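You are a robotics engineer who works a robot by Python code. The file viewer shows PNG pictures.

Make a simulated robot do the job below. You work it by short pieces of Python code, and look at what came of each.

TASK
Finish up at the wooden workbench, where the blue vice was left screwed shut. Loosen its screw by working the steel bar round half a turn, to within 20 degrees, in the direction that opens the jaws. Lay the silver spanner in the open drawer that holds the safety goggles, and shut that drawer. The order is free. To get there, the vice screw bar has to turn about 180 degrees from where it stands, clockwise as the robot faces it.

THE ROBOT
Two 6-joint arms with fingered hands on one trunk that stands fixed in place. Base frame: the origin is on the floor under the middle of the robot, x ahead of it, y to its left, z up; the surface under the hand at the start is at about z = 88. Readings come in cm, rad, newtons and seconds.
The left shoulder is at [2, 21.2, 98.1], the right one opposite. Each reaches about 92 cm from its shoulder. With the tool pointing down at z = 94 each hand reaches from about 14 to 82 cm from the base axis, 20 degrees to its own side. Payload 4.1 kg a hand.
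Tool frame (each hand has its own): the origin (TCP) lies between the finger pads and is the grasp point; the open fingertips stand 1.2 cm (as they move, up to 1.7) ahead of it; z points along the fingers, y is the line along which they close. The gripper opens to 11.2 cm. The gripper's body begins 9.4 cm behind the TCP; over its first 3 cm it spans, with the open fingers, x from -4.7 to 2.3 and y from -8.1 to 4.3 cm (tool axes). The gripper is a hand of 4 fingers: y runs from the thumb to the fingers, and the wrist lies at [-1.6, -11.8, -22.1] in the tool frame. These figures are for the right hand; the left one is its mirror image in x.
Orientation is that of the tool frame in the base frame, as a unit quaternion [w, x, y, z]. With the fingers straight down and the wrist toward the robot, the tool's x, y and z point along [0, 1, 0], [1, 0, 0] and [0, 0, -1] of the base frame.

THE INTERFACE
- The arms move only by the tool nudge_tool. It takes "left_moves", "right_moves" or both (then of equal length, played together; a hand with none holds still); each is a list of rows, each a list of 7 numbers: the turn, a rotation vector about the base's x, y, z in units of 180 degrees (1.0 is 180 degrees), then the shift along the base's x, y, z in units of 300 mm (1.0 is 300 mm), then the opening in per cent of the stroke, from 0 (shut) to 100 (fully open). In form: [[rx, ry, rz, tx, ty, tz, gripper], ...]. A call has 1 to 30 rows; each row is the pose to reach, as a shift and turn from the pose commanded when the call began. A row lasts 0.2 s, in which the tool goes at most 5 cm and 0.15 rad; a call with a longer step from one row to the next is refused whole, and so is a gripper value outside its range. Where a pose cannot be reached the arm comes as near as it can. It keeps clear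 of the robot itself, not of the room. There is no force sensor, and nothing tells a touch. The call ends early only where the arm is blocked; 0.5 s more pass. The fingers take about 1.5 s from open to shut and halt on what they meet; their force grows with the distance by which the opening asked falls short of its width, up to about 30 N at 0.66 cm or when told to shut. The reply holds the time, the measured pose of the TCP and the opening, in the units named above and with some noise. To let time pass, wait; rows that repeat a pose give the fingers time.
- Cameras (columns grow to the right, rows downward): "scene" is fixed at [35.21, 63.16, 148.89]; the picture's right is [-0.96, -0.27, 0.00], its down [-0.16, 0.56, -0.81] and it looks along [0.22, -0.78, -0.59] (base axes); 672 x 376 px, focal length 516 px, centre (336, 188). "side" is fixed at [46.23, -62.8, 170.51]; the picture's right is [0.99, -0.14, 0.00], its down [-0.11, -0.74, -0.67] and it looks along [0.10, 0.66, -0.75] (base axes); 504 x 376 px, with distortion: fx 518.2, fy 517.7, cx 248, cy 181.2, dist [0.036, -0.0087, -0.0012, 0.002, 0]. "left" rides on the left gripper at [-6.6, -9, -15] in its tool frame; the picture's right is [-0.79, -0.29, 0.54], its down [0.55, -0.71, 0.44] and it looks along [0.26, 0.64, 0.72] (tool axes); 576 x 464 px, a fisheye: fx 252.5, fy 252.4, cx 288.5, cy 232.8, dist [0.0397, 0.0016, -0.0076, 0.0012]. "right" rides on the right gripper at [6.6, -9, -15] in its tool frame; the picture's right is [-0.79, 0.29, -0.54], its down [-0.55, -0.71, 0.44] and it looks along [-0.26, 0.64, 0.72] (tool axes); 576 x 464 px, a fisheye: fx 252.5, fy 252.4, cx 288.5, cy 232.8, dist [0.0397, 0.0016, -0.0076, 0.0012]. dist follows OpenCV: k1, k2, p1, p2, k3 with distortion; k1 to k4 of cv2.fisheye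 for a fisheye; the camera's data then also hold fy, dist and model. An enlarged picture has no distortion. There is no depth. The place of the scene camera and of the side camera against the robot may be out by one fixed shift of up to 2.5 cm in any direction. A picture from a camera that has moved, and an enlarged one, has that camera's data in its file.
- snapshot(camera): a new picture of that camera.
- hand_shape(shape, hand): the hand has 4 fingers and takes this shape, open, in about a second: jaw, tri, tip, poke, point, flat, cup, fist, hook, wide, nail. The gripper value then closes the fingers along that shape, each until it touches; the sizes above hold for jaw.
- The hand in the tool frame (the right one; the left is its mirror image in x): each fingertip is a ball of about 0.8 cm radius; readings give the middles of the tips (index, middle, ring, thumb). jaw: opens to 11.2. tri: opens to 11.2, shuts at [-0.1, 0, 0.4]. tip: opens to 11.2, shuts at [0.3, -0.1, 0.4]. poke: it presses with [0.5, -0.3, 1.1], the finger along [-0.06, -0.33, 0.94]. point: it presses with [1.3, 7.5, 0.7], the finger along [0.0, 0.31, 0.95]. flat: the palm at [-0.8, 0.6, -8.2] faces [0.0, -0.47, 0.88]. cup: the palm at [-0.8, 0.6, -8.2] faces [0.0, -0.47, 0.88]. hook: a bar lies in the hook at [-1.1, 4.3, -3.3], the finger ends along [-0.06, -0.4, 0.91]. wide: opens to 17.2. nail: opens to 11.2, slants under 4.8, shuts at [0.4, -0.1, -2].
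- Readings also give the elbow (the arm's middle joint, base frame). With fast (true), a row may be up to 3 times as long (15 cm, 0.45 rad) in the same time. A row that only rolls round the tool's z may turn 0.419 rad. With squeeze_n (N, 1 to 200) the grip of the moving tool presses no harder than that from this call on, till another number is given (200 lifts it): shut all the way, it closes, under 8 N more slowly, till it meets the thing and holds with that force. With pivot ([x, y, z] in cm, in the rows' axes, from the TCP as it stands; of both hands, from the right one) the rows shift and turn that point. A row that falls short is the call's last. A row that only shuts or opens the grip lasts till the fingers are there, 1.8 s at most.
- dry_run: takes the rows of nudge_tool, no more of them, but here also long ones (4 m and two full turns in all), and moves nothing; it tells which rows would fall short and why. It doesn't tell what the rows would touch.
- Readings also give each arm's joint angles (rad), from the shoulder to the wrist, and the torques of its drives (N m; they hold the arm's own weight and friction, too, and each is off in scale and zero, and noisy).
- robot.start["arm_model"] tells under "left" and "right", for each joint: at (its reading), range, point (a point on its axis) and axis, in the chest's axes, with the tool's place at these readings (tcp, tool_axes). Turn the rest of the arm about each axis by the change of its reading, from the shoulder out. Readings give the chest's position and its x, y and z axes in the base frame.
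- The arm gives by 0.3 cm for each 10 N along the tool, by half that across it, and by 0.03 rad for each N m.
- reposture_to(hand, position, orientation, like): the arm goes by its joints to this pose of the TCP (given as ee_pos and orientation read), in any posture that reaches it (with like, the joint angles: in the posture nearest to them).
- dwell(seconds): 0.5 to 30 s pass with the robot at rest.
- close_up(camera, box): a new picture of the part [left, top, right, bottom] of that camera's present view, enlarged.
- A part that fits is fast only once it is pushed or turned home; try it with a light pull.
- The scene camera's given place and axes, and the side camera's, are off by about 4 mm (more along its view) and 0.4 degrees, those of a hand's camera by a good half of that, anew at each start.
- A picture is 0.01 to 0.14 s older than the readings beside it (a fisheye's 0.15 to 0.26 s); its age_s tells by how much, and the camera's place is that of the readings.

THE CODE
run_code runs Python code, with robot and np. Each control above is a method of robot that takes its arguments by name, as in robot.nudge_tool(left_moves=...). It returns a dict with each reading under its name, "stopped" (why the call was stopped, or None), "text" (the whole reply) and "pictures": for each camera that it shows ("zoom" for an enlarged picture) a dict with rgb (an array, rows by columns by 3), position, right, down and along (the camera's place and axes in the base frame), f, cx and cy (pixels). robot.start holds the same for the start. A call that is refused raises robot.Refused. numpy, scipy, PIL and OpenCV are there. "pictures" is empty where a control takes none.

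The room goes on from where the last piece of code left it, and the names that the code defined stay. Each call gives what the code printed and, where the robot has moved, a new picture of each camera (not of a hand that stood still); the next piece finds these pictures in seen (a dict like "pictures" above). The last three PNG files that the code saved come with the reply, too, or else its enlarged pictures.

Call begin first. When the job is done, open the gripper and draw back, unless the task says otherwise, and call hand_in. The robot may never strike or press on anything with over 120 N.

Request:
begin()

```text
The code runs in /workdir/runs/start0.
t: 0.0
left_ee_pos: [42.75, 18.16, 115.49]
left_orientation: [0.0, 0.707, 0.707, 0.0]
left_finger_gap: 11.16
left_shape: jaw
left_fingertips: [[-1.16, 6.24, 0.41], [1.08, 6.45, 0.39], [3.41, 6.43, -0.02], [-0.05, -6.4, 0.22]]
left_joint angles: [-0.618, -0.016, 0.0, 1.885, -0.745, 1.004, 0.827]
left_joint torques: [-3.55, -5.09, -0.24, -8.39, -1.34, -0.52, -0.03]
left_elbow: [4.64, 32.58, 133.54]
right_ee_pos: [56.7, -24.77, 105.23]
right_orientation: [0.0, 0.707, 0.707, 0.0]
right_finger_gap: 11.18
right_shape: jaw
right_fingertips: [[1.19, 6.24, 0.41], [-1.07, 6.42, 0.4], [-3.39, 6.39, 0.04], [-0.01, -6.44, 0.15]]
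right_joint angles: [-0.225, 0.295, 0.0, 1.728, -0.733, 0.642, 0.6]
right_joint torques: [-6.71, -11.46, 1.63, -5.21, -0.94, -1.1, 0.15]
right_elbow: [15.87, -29.89, 131.63]
chest position: [-0.03, 0.01, 98.13]
chest axes: [[1.0, 0.0, 0.0], [0.0, 1.0, 0.0], [0.0, 0.0, 1.0]]
at 0 s; pictures: scene, right, left, side
```

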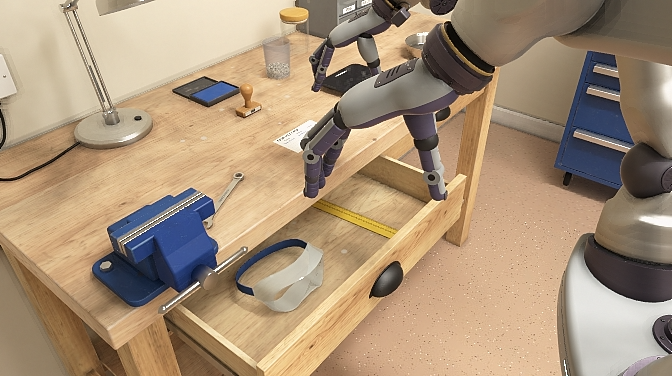

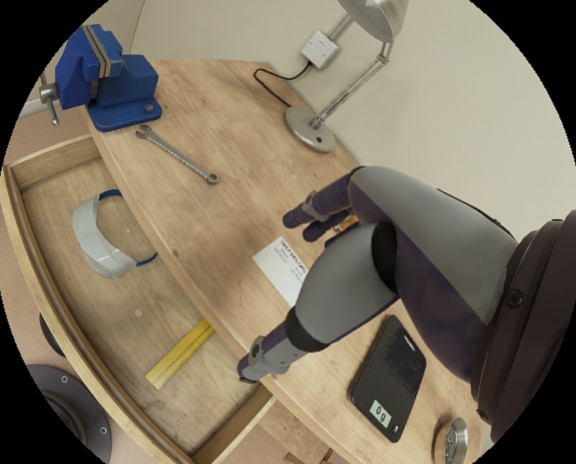

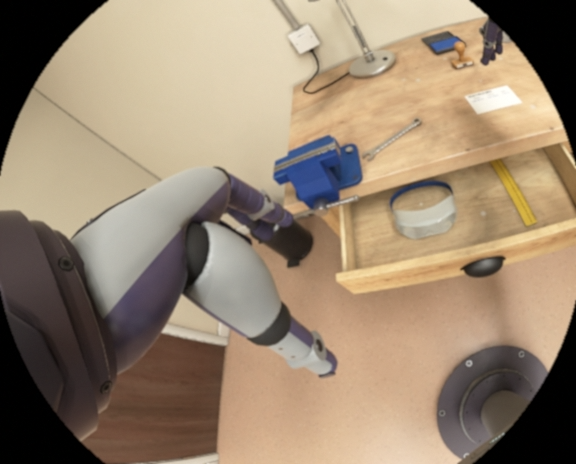

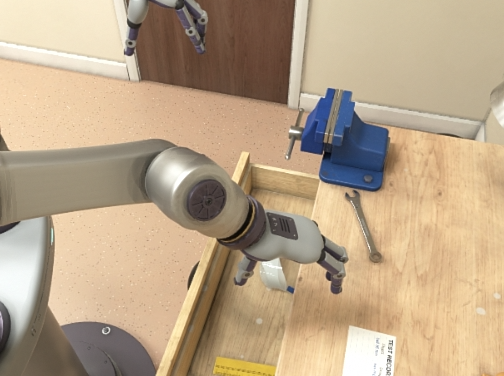

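```python
import numpy as np, cv2
from PIL import Image
print(robot.start.keys())
for k,v in robot.start['pictures'].items():
    print(k,{a:(b if a!='rgb' else b.shape) for a,b in v.items()})
print(robot.start['arm_model'])
z1=robot.close_up(camera='scene',box=[80,160,280,320])
z2=robot.close_up(camera='side',box=[270,70,420,280])
z3=robot.close_up(camera='right',box=[20,10,240,200])
print({a:(b if a!='rgb' else b.shape) for a,b in z1['pictures']['zoom'].items()})
```

```text
dict_keys(['stopped', 'text', 't', 'left_ee_pos', 'left_orientation', 'left_finger_gap', 'left_shape', 'left_fingertips', 'left_joint angles', 'left_joint torques', 'left_elbow', 'right_ee_pos', 'right_orientation', 'right_finger_gap', 'right_shape', 'right_fingertips', 'right_joint angles', 'right_joint torques', 'right_elbow', 'chest position', 'chest axes', 'pictures', 'arm_model'])
scene {'position': array([ 35.21,  63.16, 148.89]), 'right': array([-0.9638, -0.2666,  0.    ]), 'down': array([-0.156 ,  0.5642, -0.8107]), 'along': array([ 0.2161, -0.7814, -0.5854]), 'f': 516.5, 'cx': 336.0, 'cy': 188.0, 'age_s': 0.082, 'rgb': (376, 672, 3)}
right {'position': array([ 47.91, -18.1 , 120.03]), 'right': array([ 0.2852, -0.7923,  0.5394]), 'down': array([-0.7102, -0.5526, -0.436 ]), 'along': array([ 0.6436, -0.2587, -0.7203]), 'f': 252.5, 'cx': 288.5, 'cy': 232.8, 'fy': 252.4, 'dist': array([ 0.0397,  0.0016, -0.0076,  0.0012]), 'model': 'fisheye', 'age_s': 0.219, 'rgb': (464, 576, 3)}
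left {'position': array([ 33.71,  11.59, 130.49]), 'right': array([-0.2854, -0.7926, -0.5388]), 'down': array([-0.7115,  0.5519, -0.435 ]), 'along': array([ 0.6421,  0.2592, -0.7215]), 'f': 252.5, 'cx': 288.5, 'cy': 232.8, 'fy': 252.4, 'dist': array([ 0.0397,  0.0016, -0.0076,  0.0012]), 'model': 'fisheye', 'age_s': 0.23, 'rgb': (464, 576, 3)}
side {'position': array([ 46.23, -62.8 , 170.51]), 'right': array([ 0.9895, -0.1443,  0.    ]), 'down': array([-0.1077, -0.7388, -0.6653]), 'along': array([ 0.096 ,  0.6583, -0.7466]), 'f': 518.2, 'cx': 248.0, 'cy': 181.2, 'fy': 517.7, 'dist': array([ 0.036 , -0.0087, -0.0012,  0.002 ,  0.    ]), 'model': 'radial', 'age_s': 0.07, 'rgb': (376, 504, 3)}
{'left': {'at': [-0.61785, -0.01658, 0.0, 1.88408, -0.74473, 1.00409, 0.82676], 'range': [[-2.25147, 2.25147], [-1.46608, 2.05949], [0.0, 0.0], [0.03491, 2.56563], [-2.86234, 2.86234], [-2.00713, 2.00713], [-3.00197, 3.00197]], 'point': [[2.0, 15.66, -15.14], [2.0, 21.19, 0.0], [1.85, 25.12, 10.45], [4.46, 32.33, 35.62], [12.33, 27.37, 38.33], [30.89, 19.75, 39.48], [35.1, 19.75, 33.89]], 'axis': [[0.0, 0.3429, 0.9394], [0.5794, 0.7657, -0.2795], [0.0, 0.0, 0.0], [0.5794, 0.7657, -0.2795], [-0.7795, 0.6207, 0.0848], [0.5876, 0.6773, 0.4427], [-0.6018, 0.0001, 0.7987]], 'slides': [False, False, False, False, False, False, False], 'tcp': [42.71, 18.1, 17.34], 'tool_axes': [[0.0, 1.0, -0.0001], [1.0, 0.0, 0.0], [0.0, -0.0001, -1.0]]}, 'right': {'at': [-0.2255, 0.29496, 0.0, 1.7284, -0.73374, 0.64211, 0.60057], 'range': [[-2.25147, 2.25147], [-1.46608, 2.05949], [0.0, 0.0], [0.03491, 2.56563], [-2.86234, 2.86234], [-2.00713, 2.00713], [-3.00197, 3.00197]], 'point': [[2.0, -15.66, -15.14], [2.0, -21.19, 0.0], [5.16, -24.17, 10.29], [15.93, -30.04, 33.56], [25.36, -27.78, 33.68], [44.92, -26.48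, 29.28], [49.14, -26.47, 23.69]], 'axis': [[0.0, 0.3429, -0.9394], [-0.2236, 0.9156, 0.3342], [0.0, 0.0, 0.0], [-0.2236, 0.9156, 0.3342], [0.8766, 0.3388, -0.3418], [-0.4514, 0.825, -0.34], [0.6021, 0.0004, -0.7984]], 'slides': [False, False, False, False, False, False, False], 'tcp': [56.75, -24.82, 7.15], 'tool_axes': [[-0.0003, 1.0, 0.0003], [1.0, 0.0003, 0.0004], [0.0004, 0.0003, -1.0]]}}
{'position': array([ 35.21,  63.16, 148.89]), 'right': array([-0.9638, -0.2666,  0.    ]), 'down': array([-0.156 ,  0.5642, -0.8107]), 'along': array([ 0.2161, -0.7814, -0.5854]), 'f': 1213.8, 'cx': 702.6, 'cy': 65.8, 'age_s': 0.082, 'rgb': (376, 672, 3)}
at 0 s; pictures: 002_zoom.png, 003_zoom.png, 004_zoom.png
```

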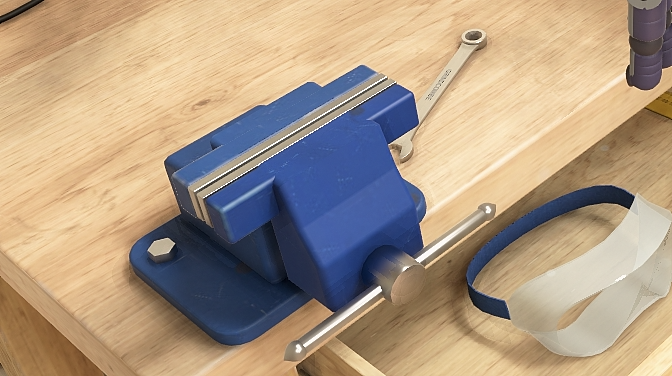

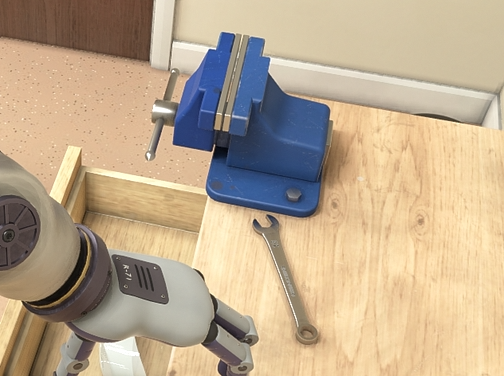

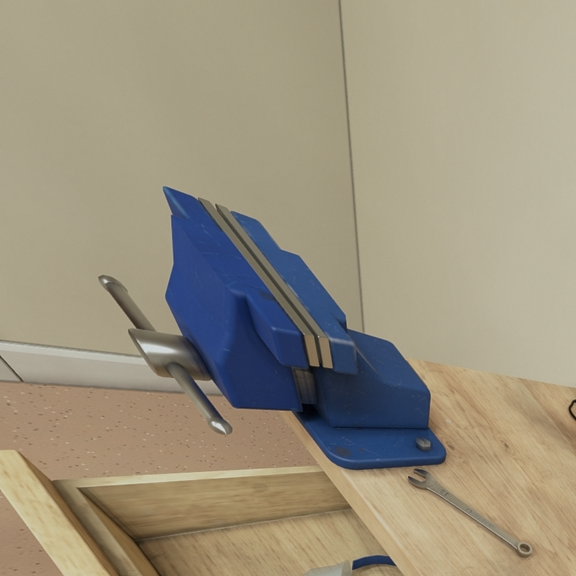

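```python
from scipy.spatial.transform import Rotation as Rot
np.set_printoptions(precision=2,suppress=True,linewidth=150)
def ray(c,u,v):
    f=c['f'];fy=c.get('fy',f)
    K=np.array([[f,0,c['cx']],[0,fy,c['cy']],[0,0,1.]])
    m=c.get('model')
    if m=='fisheye':
        x=(u-c['cx'])/f;y=(v-c['cy'])/fy;td=np.hypot(x,y);k=c['dist'];t=td
        for i in range(30):
            t=td/(1+k[0]*t**2+k[1]*t**4+k[2]*t**6+k[3]*t**8)
        d=np.array([np.sin(t)*x/max(td,1e-9),np.sin(t)*y/max(td,1e-9),np.cos(t)])
    elif m=='radial':
        p=cv2.undistortPoints(np.array([[[u,v]]],float),K,np.array(c['dist'],float))[0,0];d=np.array([p[0],p[1],1])
    else: d=np.array([(u-c['cx'])/f,(v-c['cy'])/fy,1])
    d=d[0]*c['right']+d[1]*c['down']+d[2]*c['along']
    return np.array(c['position'],float),d/np.linalg.norm(d)
def proj(c,P):
    q=np.array(P,float)-c['position'];q=np.array([q@c['right'],q@c['down'],q@c['along']])
    f=c['f'];fy=c.get('fy',f);m=c.get('model')
    if m=='fisheye':
        r=np.hypot(q[0],q[1]);t=np.arctan2(r,q[2]);k=c['dist'];td=t*(1+k[0]*t**2+k[1]*t**4+k[2]*t**6+k[3]*t**8)
        return np.array([c['cx']+f*td*q[0]/r,c['cy']+fy*td*q[1]/r])
    if m=='radial':
        K=np.array([[f,0,c['cx']],[0,fy,c['cy']],[0,0,1.]])
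        return cv2.projectPoints(q[None],np.zeros(3),np.zeros(3),K,np.array(c['dist'],float))[0][0,0]
    return np.array([c['cx']+f*q[0]/q[2],c['cy']+fy*q[1]/q[2]])
def tri(*obs):
    A=np.zeros((3,3));b=np.zeros(3);R=[]
    for c,u,v in obs:
        o,d=ray(c,u,v);M=np.eye(3)-np.outer(d,d);A+=M;b+=M@o;R.append((o,M))
    P=np.linalg.solve(A,b)
    return P,np.array([np.linalg.norm(M@(P-o)) for o,M in R])
def onz(c,u,v,z):
    o,d=ray(c,u,v);return o+d*(z-o[2])/d[2]
def onp(c,u,v,p,n):
    o,d=ray(c,u,v);return o+d*((np.array(p)-o)@n)/(d@n)
def zoom(cam,box):
    return robot.close_up(camera=cam,box=box)['pictures']['zoom']
S=robot.start['pictures']
Z1=z1['pictures']['zoom'];Z2=z2['pictures']['zoom'];Z3=z3['pictures']['zoom']
print('barL',tri((Z1,294,352),(Z2,175,72),(Z3,106,281)))
print('barR',tri((Z1,487,211),(Z2,149,156),(Z3,223,428)))
print('ring',tri((Z1,474,38),(Z2,307,334),(Z3,524,548)))
Z4=zoom('left',[265,115,435,245])
Z5=zoom('left',[320,130,576,310])
```

```text
barL (array([70.77, 23.66, 93.56]), array([0.32, 0.67, 0.89]))
barR (array([64.75,  9.45, 93.68]), array([0.26, 0.69, 0.85]))
ring (array([ 76.56, -13.69,  89.84]), array([0.45, 0.55, 0.91]))
at 0 s; pictures: 005_zoom.png, 006_zoom.png
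```

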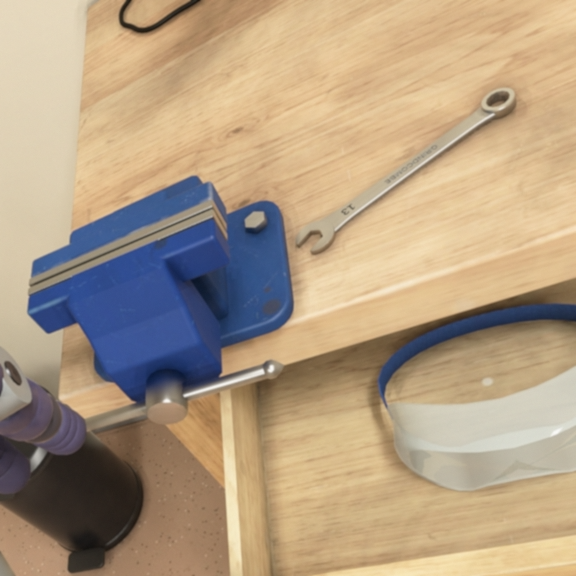

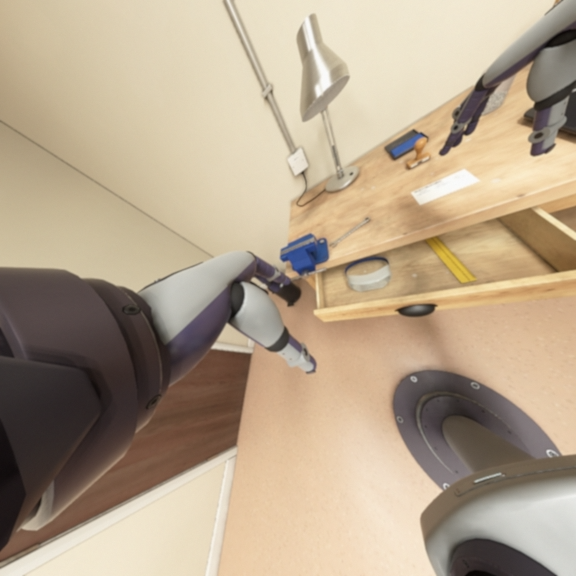

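```python
pts={'barR':[(Z4,272,370),(Z3,223,428),(Z1,487,211),(Z2,149,156)],
'ring':[(Z4,498,100),(Z3,524,548),(Z1,474,38),(Z2,307,334)],
'bolt':[(Z4,255,219),(Z3,424,442),None,(Z2,294,193)],
}
for k,o in pts.items():
    print(k,'hands',tri(o[0],o[1]))
    if o[2]: print('   fixed',tri(o[2],o[3]))
Z6=zoom('right',[0,100,290,464])
Z7=zoom('left',[325,130,576,310])
Z8=zoom('scene',[140,130,500,376])
```

```text
barR hands (array([64.86,  9.83, 92.32]), array([0.07, 0.07]))
   fixed (array([64.84,  9.77, 94.25]), array([0.1, 0.1]))
ring hands (array([ 76.47, -13.48,  88.77]), array([0.12, 0.12]))
   fixed (array([ 76.84, -13.81,  90.3 ]), array([0.13, 0.13]))
bolt hands (array([80.44,  3.93, 90.01]), array([0.1, 0.1]))
at 0 s; pictures: 007_zoom.png, 008_zoom.png, 009_zoom.png
```

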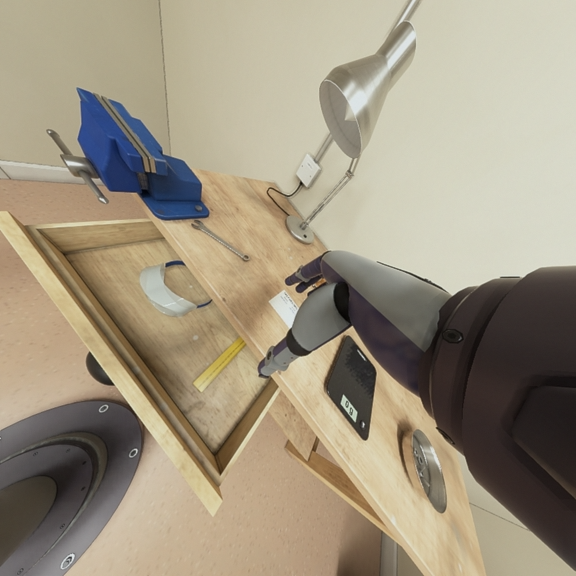

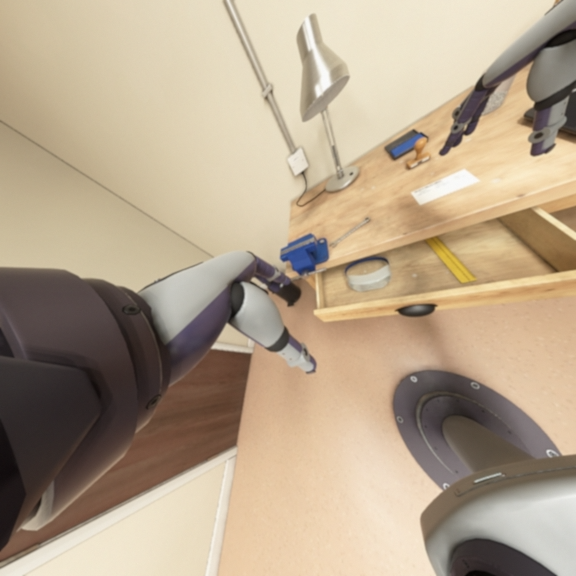

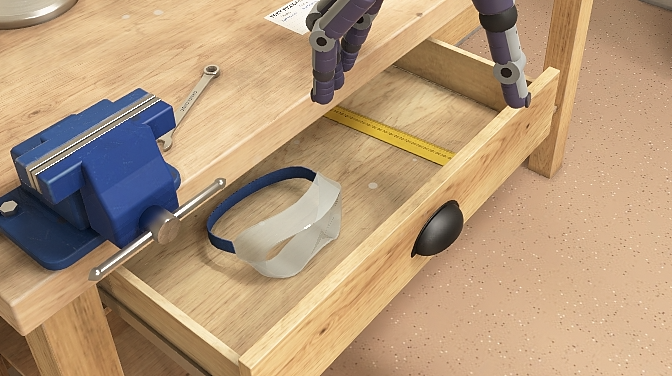

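```python
SH=np.array([0.2,-0.2,1.7])
def fx(c):
    d=dict(c);d['position']=c['position']-SH;return d
sc=fx(S['scene']);sd=fx(S['side'])
print('front top left outer',tri((fx(Z8),250,368),(Z6,8,211),(S['left'],336,275)))
print('front top left',tri((fx(Z8),238,357),(fx(Z2),82,147)),tri((fx(Z8),251,367),(fx(Z2),68,146)))
print('front top right',tri((fx(Z8),560,70),(Z6,221,503)), tri((fx(Z8),548,67),(Z6,219,487)))
print('ruler near end',tri((S['right'],152,383),(S['left'],531,223)))
print('spot',tri((S['right'],138,314),(S['left'],483,213),(fx(Z8),373,185)))
print('span open',tri((Z4,313,236),(Z3,421,477)), tri((Z4,330,225),(Z3,429,483)))
for u,v in [(290,325),(420,280),(576,228)]: print('edge',onz(Z4,u,v,88))
for u,v in [(16,318),(100,270),(300,125)]: print('edge',onz(fx(Z8),u,v,88))
print('hub',tri((Z4,167,412),(fx(Z1),407,285)))
print('barL',tri((fx(Z1),294,352),(fx(Z2),175,72),(Z3,106,281)))
print('barR',tri((fx(Z1),487,211),(fx(Z2),149,156),(Z3,223,428),(Z4,272,370)))
print('knob',tri((fx(Z8),440,228),(S['left'],484,266)))
for k in S: Image.fromarray(S[k]['rgb']).resize((S[k]['rgb'].shape[1]*2,S[k]['rgb'].shape[0]*2),Image.LANCZOS).save(f'start_{k}.png')
```

```text
front top left outer (array([58.21, 22.42, 82.08]), array([1.06, 0.52, 0.54]))
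front top left (array([58.64, 22.25, 82.65]), array([0.18, 0.18])) (array([56.97, 22.86, 82.52]), array([0.08, 0.08]))
front top right (array([ 32.86, -35.34,  81.96]), array([0.67, 0.67])) (array([ 34.73, -33.41,  83.4 ]), array([0.77, 0.77]))
ruler near end (array([ 45.6 , -22.55,  72.65]), array([0.21, 0.21]))
spot (array([ 54.96, -14.85,  72.54]), array([0.22, 0.32, 0.11]))
span open (array([76.62,  1.4 , 88.44]), array([0.13, 0.13])) (array([76.21,  0.09, 88.78]), array([0.09, 0.09]))
edge [71.07  6.72 88.  ]
edge [67.72 -1.56 88.  ]
edge [64.21 -9.8  88.  ]
edge [77.65 27.22 88.  ]
edge [73.24 20.1  88.  ]
edge [61.89 -6.51 88.  ]
hub (array([66.89, 17.16, 92.34]), array([0.18, 0.18]))
barL (array([70.65, 23.99, 92.48]), array([0.12, 0.18, 0.06]))
barR (array([64.72,  9.85, 92.48]), array([0.13, 0.17, 0.17, 0.08]))
knob (array([44.01, -5.06, 76.93]), array([0.17, 0.17]))
at 0 s; pictures: start_right.png, start_left.png, start_side.png
```

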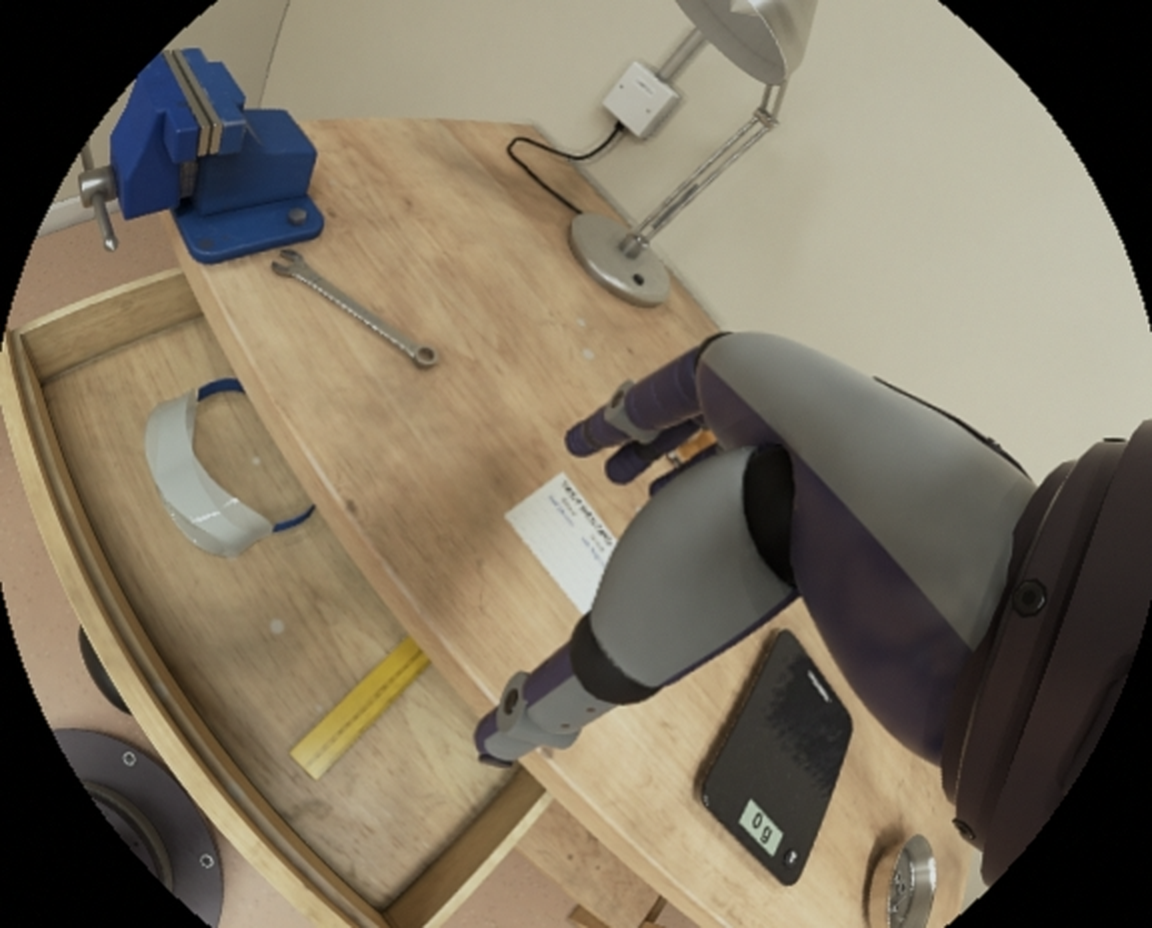

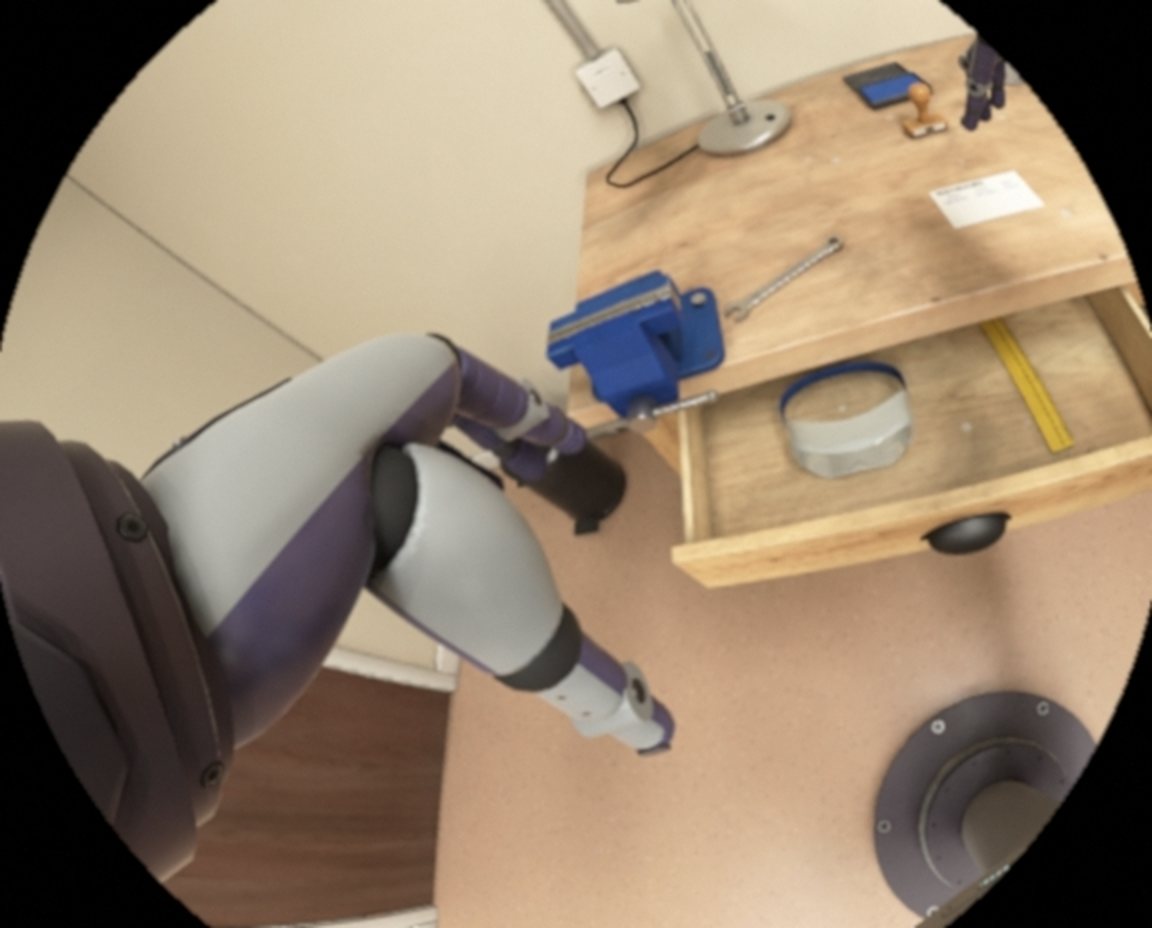

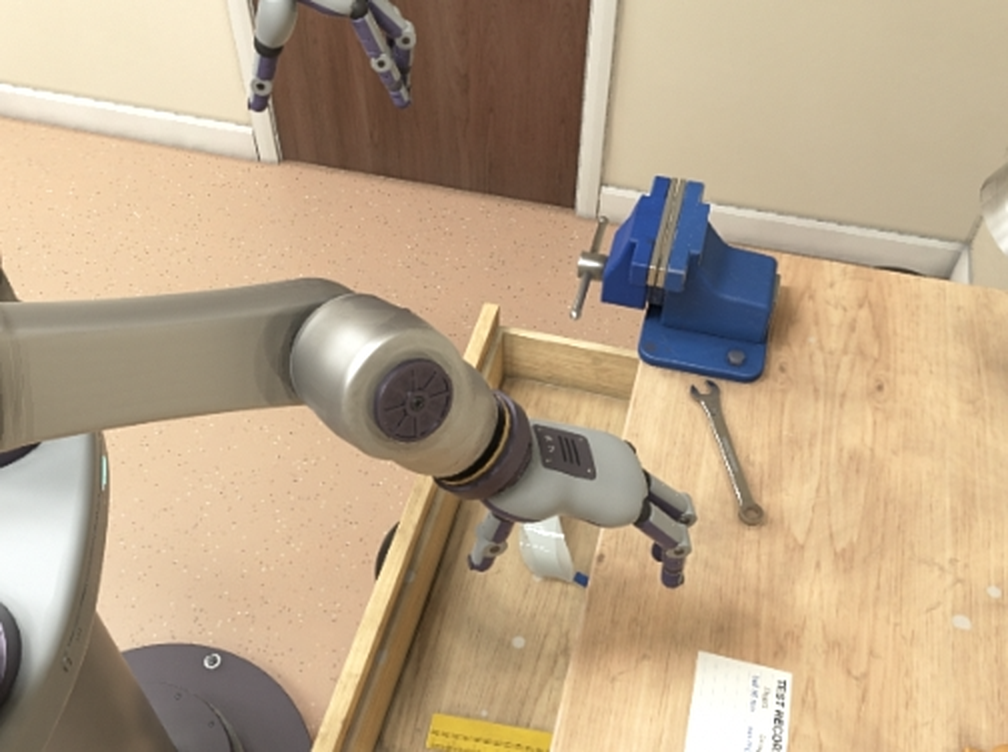

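```python
th=np.radians(22.6)
N=np.array([np.cos(th),-np.sin(th),0]);L=np.array([np.sin(th),np.cos(th),0]);UP=np.array([0,0,1.])
def B(a,b,z): return a*N+b*L+z*UP
def ab(p): p=np.array(p);return np.array([p@N,p@L,p[2]])
def projN(c,P):
    q=P-c['position'];q=np.stack([q@c['right'],q@c['down'],q@c['along']],-1)
    f=c['f'];fy=c.get('fy',f);m=c.get('model')
    if m=='fisheye':
        r=np.hypot(q[...,0],q[...,1]);t=np.arctan2(r,q[...,2]);k=c['dist'];td=t*(1+k[0]*t**2+k[1]*t**4+k[2]*t**6+k[3]*t**8)
        return c['cx']+f*td*q[...,0]/r,c['cy']+fy*td*q[...,1]/r
    x=q[...,0]/q[...,2];y=q[...,1]/q[...,2]
    if m=='radial':
        k=c['dist'];r2=x*x+y*y;s=1+k[0]*r2+k[1]*r2*r2
        x,y=x*s+2*k[2]*x*y+k[3]*(r2+2*x*x),y*s+k[2]*(r2+2*y*y)+2*k[3]*x*y
    return c['cx']+f*x,c['cy']+fy*y
def plan(c,z,a0,a1,b0,b1,s=12,e1=None,e2=None,step=5):
    e1=N if e1 is None else np.array(e1,float);e2=L if e2 is None else np.array(e2,float)
    A,Bb=np.meshgrid(np.arange(a1,a0,-1/s),np.arange(b1,b0,-1/s),indexing='ij')
    P=A[...,None]*e1+Bb[...,None]*e2+z*UP
    u,v=projN(c,P)
    im=cv2.remap(c['rgb'],u.astype('f4'),v.astype('f4'),cv2.INTER_CUBIC)
    o=im.copy()
    for a in range(int(np.ceil(a0/step)*step),int(a1)+1,step):
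        y=int(round((a1-a)*s));cv2.line(o,(0,y),(im.shape[1],y),(255,0,0),1);cv2.putText(im,str(a),(2,y-2),0,.4,(0,0,0),1);cv2.putText(o,str(a),(2,y-2),0,.4,(0,0,0),1)
    for b in range(int(np.ceil(b0/step)*step),int(b1)+1,step):
        x=int(round((b1-b)*s));cv2.line(o,(x,0),(x,im.shape[0]),(255,0,0),1);cv2.putText(im,str(b),(x+2,12),0,.4,(0,0,0),1);cv2.putText(o,str(b),(x+2,12),0,.4,(0,0,0),1)
    return cv2.addWeighted(im,.65,o,.35,0)
def save(im,n): Image.fromarray(im).save(n+'.png')
save(np.vstack([plan(S['left'],72.5,40,75,-25,48),plan(S['right'],72.5,40,75,-25,48)]),'plan')

HS=('left','right')
last=robot.start
def q2R(q): return Rot.from_quat([q[1],q[2],q[3],q[0]])
def R2q(R): x,y,z,w=R.as_quat();return [w,x,y,z]
cmd={h:{'p':np.array(robot.start['arm_model'][h]['tcp'])+[0,0,98.13],'R':q2R([0,2**-.5,2**-.5,0]),'g':100.} for h in HS}
def mkR(z,y):
    z=np.array(z,float);z/=np.linalg.norm(z);y=np.array(y,float);y-=z*(y@z);y/=np.linalg.norm(y)
    return Rot.from_matrix(np.stack([np.cross(y,z),y,z],1))
def row(h,p,R,g):
    c=cmd[h];return [float(x) for x in list((R*c['R'].inv()).as_rotvec()/np.pi)+list((np.array(p)-c['p'])/30)+[g]]
def show(r,h):
    R=q2R(r[h+'_orientation']).as_matrix()
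    print('t',r['t'],h,'pos',np.array(r[h+'_ee_pos']),'ab',ab(r[h+'_ee_pos']),'err',np.array(r[h+'_ee_pos'])-cmd[h]['p'],'rerr(deg)',np.degrees((q2R(r[h+'_orientation'])*cmd[h]['R'].inv()).as_rotvec()),'gap',r[h+'_finger_gap'],'stopped',r['stopped'])
    print('    q',np.array(r[h+'_joint angles']),'tau',np.array(r[h+'_joint torques']),'elbow',r[h+'_elbow'])
def sync(h,r=None):
    r=r or last;cmd[h]['p']=np.array(r[h+'_ee_pos']);cmd[h]['R']=q2R(r[h+'_orientation'])
def play(h,poses,verbose=True,**kw):
    global last
    for i in range(0,len(poses),30):
        ch=poses[i:i+30]
        r=robot.nudge_tool(**{h+'_moves':[row(h,*x) for x in ch]},**kw);last=r
        cmd[h].update(p=np.array(ch[-1][0],float),R=ch[-1][1],g=ch[-1][2])
        if r['stopped']:
            show(r,h);print(r['text']);sync(h);raise RuntimeError('stopped')
    if verbose: show(r,h)
    return r
def interp(p0,R0,p1,R1,g,step=3.,rstep=.12):
    rv=(R1*R0.inv()).as_rotvec();n=max(1,int(np.ceil(max(np.linalg.norm(p1-p0)/step,np.linalg.norm(rv)/rstep))))
    return [(p0+(p1-p0)*t,Rot.from_rotvec(rv*t)*R0,g) for t in np.arange(1,n+1)/n]
def move(h,p=None,R=None,g=None,step=3.,rstep=.12,verbose=True,**kw):
    c=cmd[h];p=c['p'] if p is None else np.array(p,float);R=c['R'] if R is None else R;g=c['g'] if g is None else g
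    return play(h,interp(c['p'],c['R'],p,R,g,step,rstep),verbose,**kw)
def dry(h,poses):
    r=robot.dry_run(**{h+'_moves':[row(h,p,R,cmd[h]['g']) for p,R in poses]});print(r['text']);return r
def tips(h,r=None):
    r=r or last;return q2R(r[h+'_orientation']).apply(np.array(r[h+'_fingertips']))+r[h+'_ee_pos']
RD=mkR([0,0,-1],[1,0,0])
_=dry('right',[([76.5,-6,100],RD),([76.5,-6,87],RD)])
```

```text
right hand would fall short: row 1, 2 (row 1: the arm is stretched; short by 3.0 cm and 0.0 rad; another posture of the arm reaches the last pose)
right fingertips at the last pose, as now bent (base frame): [[82.8, -4.8, 86.5], [82.9, -7.1, 86.5], [82.9, -9.4, 86.9], [70.1, -6.0, 86.7]]
at 0 s; pictures: scene, side, plan.png
```

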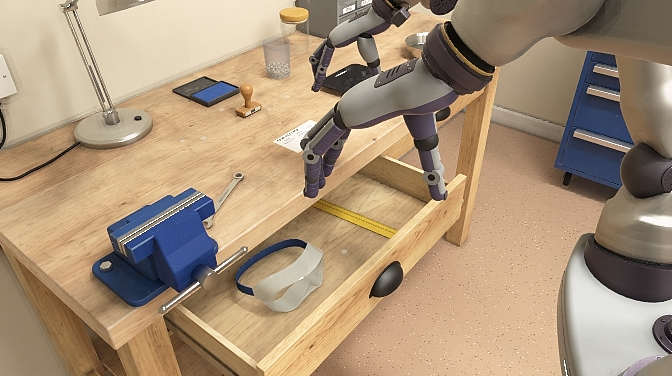

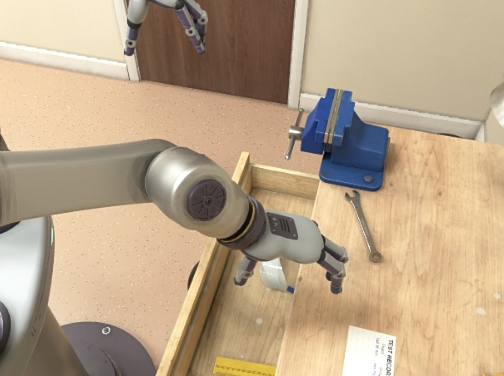

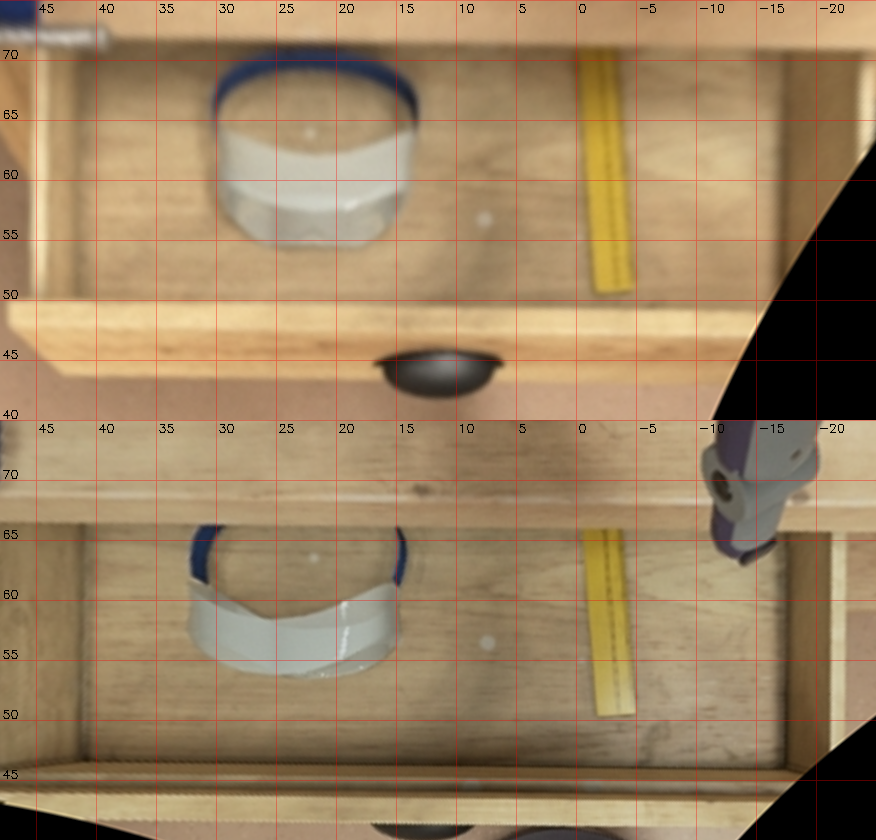

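```python
from scipy.optimize import least_squares
AM=robot.start['arm_model'];CH=np.array([0,0,98.13])
def fk(h,q,allp=False):
    m=AM[h];R=np.eye(3);t=np.zeros(3);P=[]
    for i in range(7):
        ax=np.array(m['axis'][i]);pt=np.array(m['point'][i])
        P.append(R@pt+t+CH)
        if i==2: continue
        Ri=Rot.from_rotvec(ax/np.linalg.norm(ax)*(q[i]-m['at'][i])).as_matrix()
        t=R@(pt-Ri@pt)+t;R=R@Ri
    p=R@np.array(m['tcp'])+t+CH;Rt=Rot.from_matrix(R@np.array(m['tool_axes']).T)
    return (p,Rt,np.array(P)) if allp else (p,Rt)
IDX=[0,1,3,4,5,6]
def ik(h,p,R,q0):
    rg=np.array(AM[h]['range'])[IDX]
    def f(x):
        q=np.zeros(7);q[IDX]=x;pp,RR=fk(h,q);return np.r_[pp-p,20*(RR*R.inv()).as_rotvec()]
    x0=np.clip(np.array(q0)[IDX],rg[:,0]+1e-3,rg[:,1]-1e-3)
    s=least_squares(f,x0,bounds=(rg[:,0],rg[:,1]),max_nfev=60,xtol=1e-5,ftol=1e-5);q=np.zeros(7);q[IDX]=s.x
    return q,np.linalg.norm(s.fun)
def allik(h,p,R,n=25):
    rg=np.array(AM[h]['range']);out=[];rs=np.random.RandomState(0)
    for i in range(n):
        q,e=ik(h,np.array(p,float),R,rs.uniform(rg[:,0],rg[:,1]))
        if e<.05 and not any(np.abs(q-o).max()<.05 for o in out): out.append(q)
    return out
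for h in HS:
    for p in ([76.5,-6,90],[76.5,-6,96]):
        print(h,p,ik(h,np.array(p),RD,AM[h]['at']))
        for q in allik(h,p,RD,15): print('   ',q,'elbow',fk(h,q,1)[2][3],'wrist',fk(h,q,1)[2][5])
```

```text
left [76.5, -6, 90] (array([-0.5 ,  1.41,  0.  ,  0.38, -0.71,  0.93,  0.69]), np.float64(1.556997006855475))
left [76.5, -6, 96] (array([-0.53,  1.33,  0.  ,  0.38, -0.7 ,  0.98,  0.66]), np.float64(2.473775521702192))
right [76.5, -6, 90] (array([-0.35,  1.19,  0.  ,  0.72, -0.7 ,  0.8 ,  0.61]), np.float64(3.9734902205037653e-10))
    [-0.35  1.19  0.    0.72 -0.7   0.8   0.61] elbow [ 35.74 -13.37 112.24] wrist [ 64.68  -7.65 112.14]
    [-0.19  1.3   0.    0.23  2.68 -1.04 -2.95] elbow [ 38.19 -17.02 106.59] wrist [ 64.69  -7.64 112.14]
right [76.5, -6, 96] (array([-0.38,  1.26,  0.  ,  0.36, -0.59,  1.05,  0.44]), np.float64(0.38211431302627047))
at 0 s; pictures: none, as the robot has not moved
```

```python
r=robot.hand_shape(shape='nail',hand='right');last=r
print(r['right_fingertips'],r['right_finger_gap'])
for g in (40,25,12,0,25):
    r=move('right',g=g,verbose=False);print(g,r['right_fingertips'],r['right_finger_gap'])
_=dry('right',[([68,-8,96],RD),([76.,-6,91],RD),([76.,-6,86.5],RD)])
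```

```text
[[1.19, 6.24, 0.41], [-1.04, -1.51, -3.32], [-2.75, -1.75, -3.8], [-0.01, -6.44, 0.15]] 11.21
40 [[0.86, 2.93, -1.87], [-1.05, -1.53, -3.49], [-2.66, -2.13, -4.5], [0.16, -2.95, -1.82]] 4.41
25 [[0.91, 2.13, -1.99], [-1.05, -1.53, -3.49], [-2.75, -2.06, -4.63], [0.08, -2.23, -2.1]] 2.83
12 [[0.77, 1.08, -1.95], [-1.06, -1.57, -3.7], [-2.74, -2.19, -4.7], [0.12, -1.54, -2.1]] 1.28
0 [[0.74, 0.41, -1.9], [-1.04, -1.49, -3.56], [-2.8, -2.0, -4.53], [0.0, -0.83, -2.11]] 0.0
25 [[0.91, 2.1, -1.91], [-1.18, -1.66, -3.46], [-2.67, -2.21, -4.65], [-0.01, -2.16, -2.05]] 2.73
every row is in reach
right fingertips at the last pose, as now bent (base frame): [[78.1, -5.1, 88.3], [74.4, -7.1, 89.9], [73.8, -8.7, 91.0], [73.8, -6.0, 88.5]]
at 8 s; pictures: scene, right, side
```

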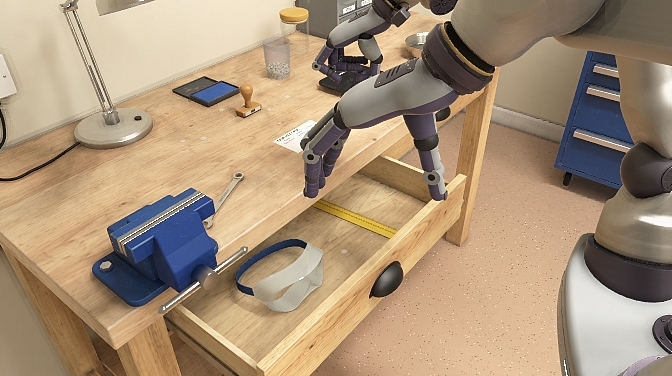

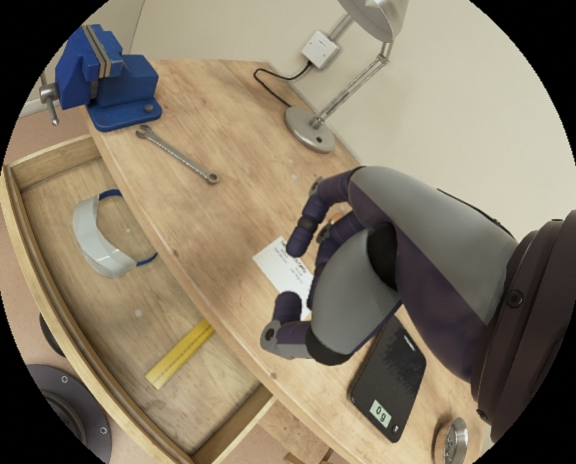

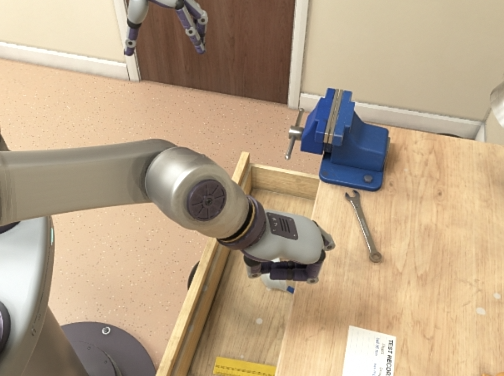

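```python
move('right',[68,-8,97],RD)
Pa=robot.snapshot(camera='right')['pictures']['right']
move('right',[75.5,-6.3,91],RD,step=2)
Pb=robot.snapshot(camera='right')['pictures']['right']
ims=[plan(c,88.3,71,82,-18,6,s=36,e1=[1,0,0],e2=[0,1,0],step=2) for c in (Z4,Pa,Pb)]
save(np.vstack(ims),'plan')
print(tips('right'))
```

```text
t 10.2 right pos [68.02 -8.08 96.82] ab [65.9  18.68 96.82] err [ 0.02 -0.08 -0.18] rerr(deg) [0.08 0.08 0.  ] gap 2.74 stopped None
    q [-0.39  0.78  0.    1.37 -0.9   0.66  0.92] tau [ -9.86 -17.86   1.77  -4.81  -1.02  -0.84   0.21] elbow [28.59, -19.17, 124.12]
t 11.5 right pos [75.45 -6.36 90.99] ab [72.1  23.12 90.99] err [-0.05 -0.06 -0.01] rerr(deg) [0.08 0.08 0.  ] gap 2.74 stopped None
    q [-0.35  1.11  0.    0.84 -0.73  0.77  0.67] tau [-11.45 -21.55   1.59  -5.12  -1.07  -1.07   0.15] elbow [34.98, -14.37, 114.39]
[[77.55 -5.45 92.9 ]
 [73.79 -7.54 94.45]
 [73.25 -9.04 95.64]
 [73.18 -6.27 93.16]]
at 12 s; pictures: scene, right, side, plan.png
```

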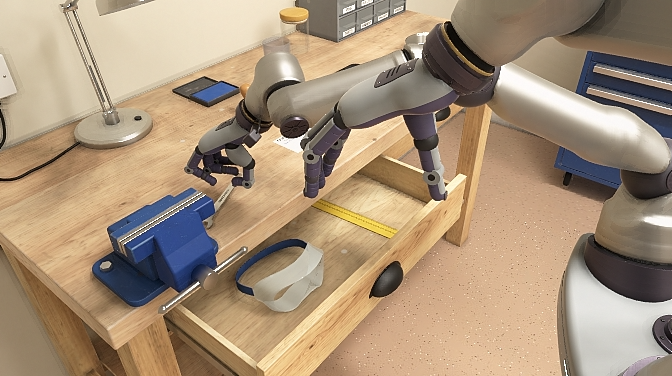

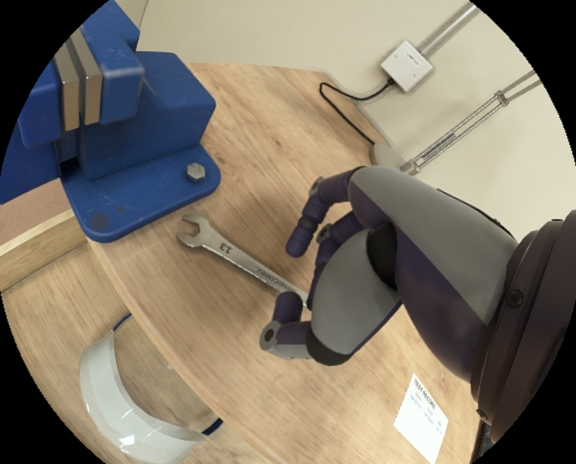

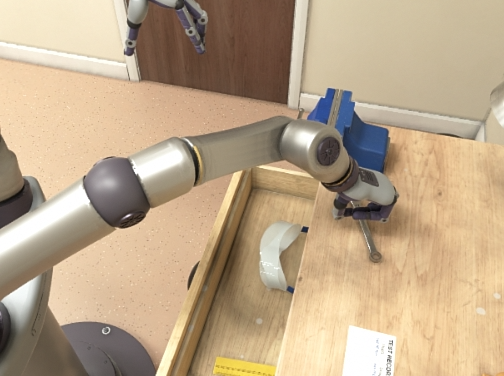

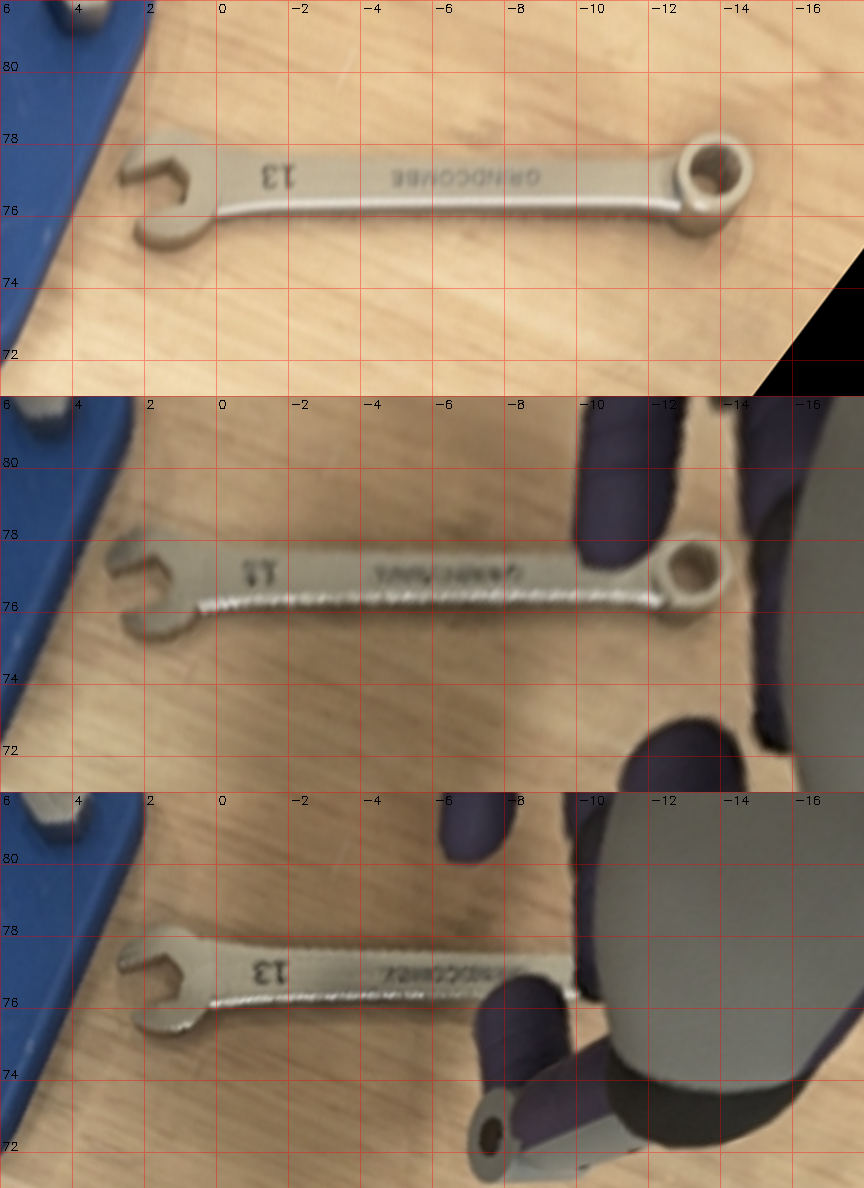

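```python
Pb=seen['right']
save(plan(Pb,88.3,71,82,-18,6,s=36,e1=[1,0,0],e2=[0,1,0],step=2),'plan')
RG=Rot.from_euler('z',-7,degrees=True)*RD
pin=np.array([0.45,-0.15,-2.0])
def tcp_for(pt,R,off): return np.array(pt)-R.apply(off)
print(tcp_for([76.75,-5.8,90.2],RG,pin))
_=dry('right',[(tcp_for([76.75,-5.8,z],RG,pin),RG) for z in (92.5,90,88.6)])
move('right',tcp_for([76.75,-5.8,90.6],RG,pin),RG,step=1)
robot.dwell(seconds=.5)
print(tips('right'))
Za=zoom('right',[200,180,360,340]);Zb=zoom('scene',[170,130,280,230]);Zc=zoom('left',[350,100,440,175])
```

```text
[76.84 -6.26 88.2 ]
every row is in reach
right fingertips at the last pose, as now bent (base frame): [[79.0, -5.6, 88.4], [75.1, -7.2, 90.0], [74.3, -8.7, 91.1], [74.7, -5.9, 88.6]]
t 12.6 right pos [76.82 -6.19 88.46] ab [73.3  23.81 88.46] err [-0.02  0.07 -0.14] rerr(deg) [0.1  0.24 0.19] gap 2.74 stopped None
    q [-0.35  1.22  0.    0.71 -0.78  0.84  0.78] tau [-11.98 -22.36   1.72  -4.94  -1.17  -0.99   0.21] elbow [36.25, -12.75, 110.88]
[[79.02 -5.54 90.36]
 [75.05 -7.17 91.93]
 [74.33 -8.59 93.12]
 [74.59 -5.84 90.64]]
at 13 s; pictures: scene, right, side, plan.png
```

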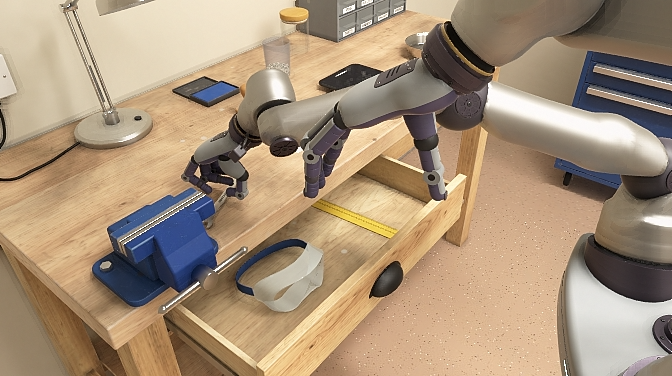

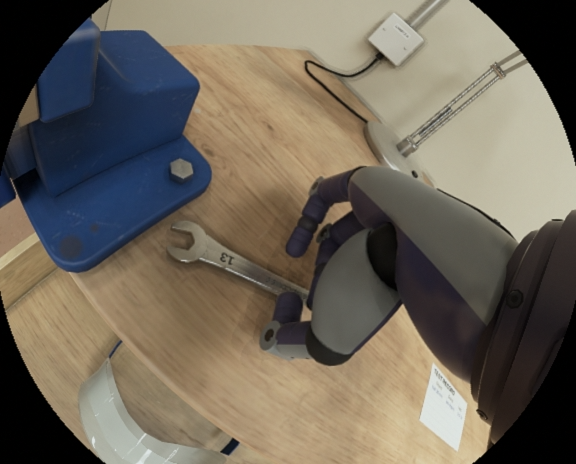

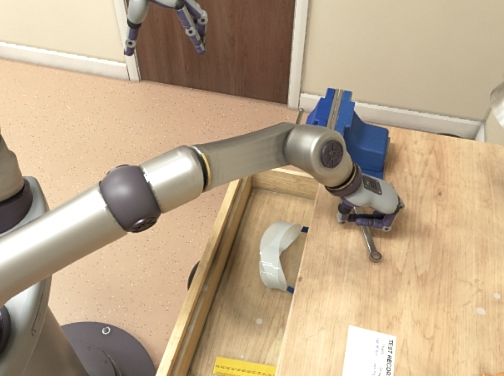

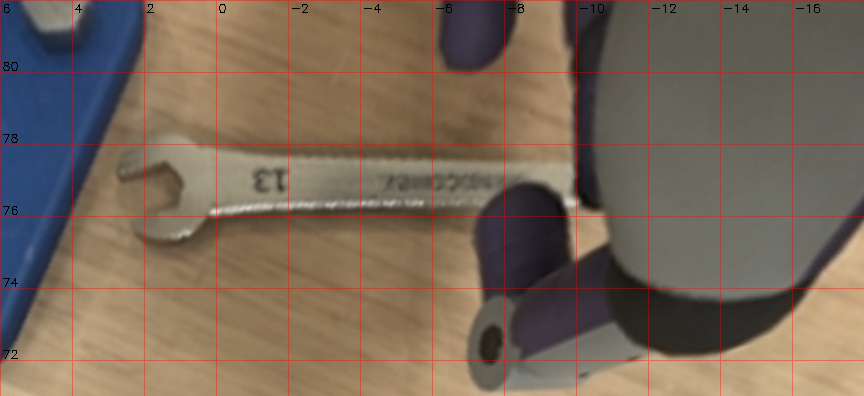

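```python
for z in (89.6,89.2,88.95,88.7):
    move('right',tcp_for([76.75,-5.8,z],RG,pin),RG,step=.5,verbose=False)
    r=robot.dwell(seconds=.5);last=r
    T=tips('right');print(z,'err',np.array(r['right_ee_pos'])-cmd['right']['p'],T[0],T[3],np.array(r['right_joint torques']))
save(zoom('right',[220,190,360,330])['rgb'],'a');save(zoom('scene',[170,140,270,220])['rgb'],'b');save(zoom('left',[350,100,440,175])['rgb'],'c')
```

```text
89.6 err [ 0.1  -0.2  -0.16] [79.14 -5.8  89.35] [74.7  -6.11 89.62] [-11.95 -22.32   1.53  -5.2   -1.07  -0.9    0.16]
89.2 err [ 0.09 -0.1  -0.13] [79.13 -5.7  88.98] [74.69 -6.01 89.25] [-12.   -22.23   1.54  -5.09  -1.04  -0.89   0.15]
88.95 err [ 0.15 -0.1  -0.07] [79.11 -5.65 88.85] [74.75 -6.01 89.06] [-11.95 -21.7    1.65  -4.66  -1.    -0.86   0.16]
88.7 err [ 0.03 -0.01  0.24] [79.07 -5.59 89.03] [74.62 -5.92 89.1 ] [-11.95 -18.56   1.48  -3.6   -0.41  -0.51   0.08]
at 18 s; pictures: scene, right, side, a.png, b.png, c.png
```

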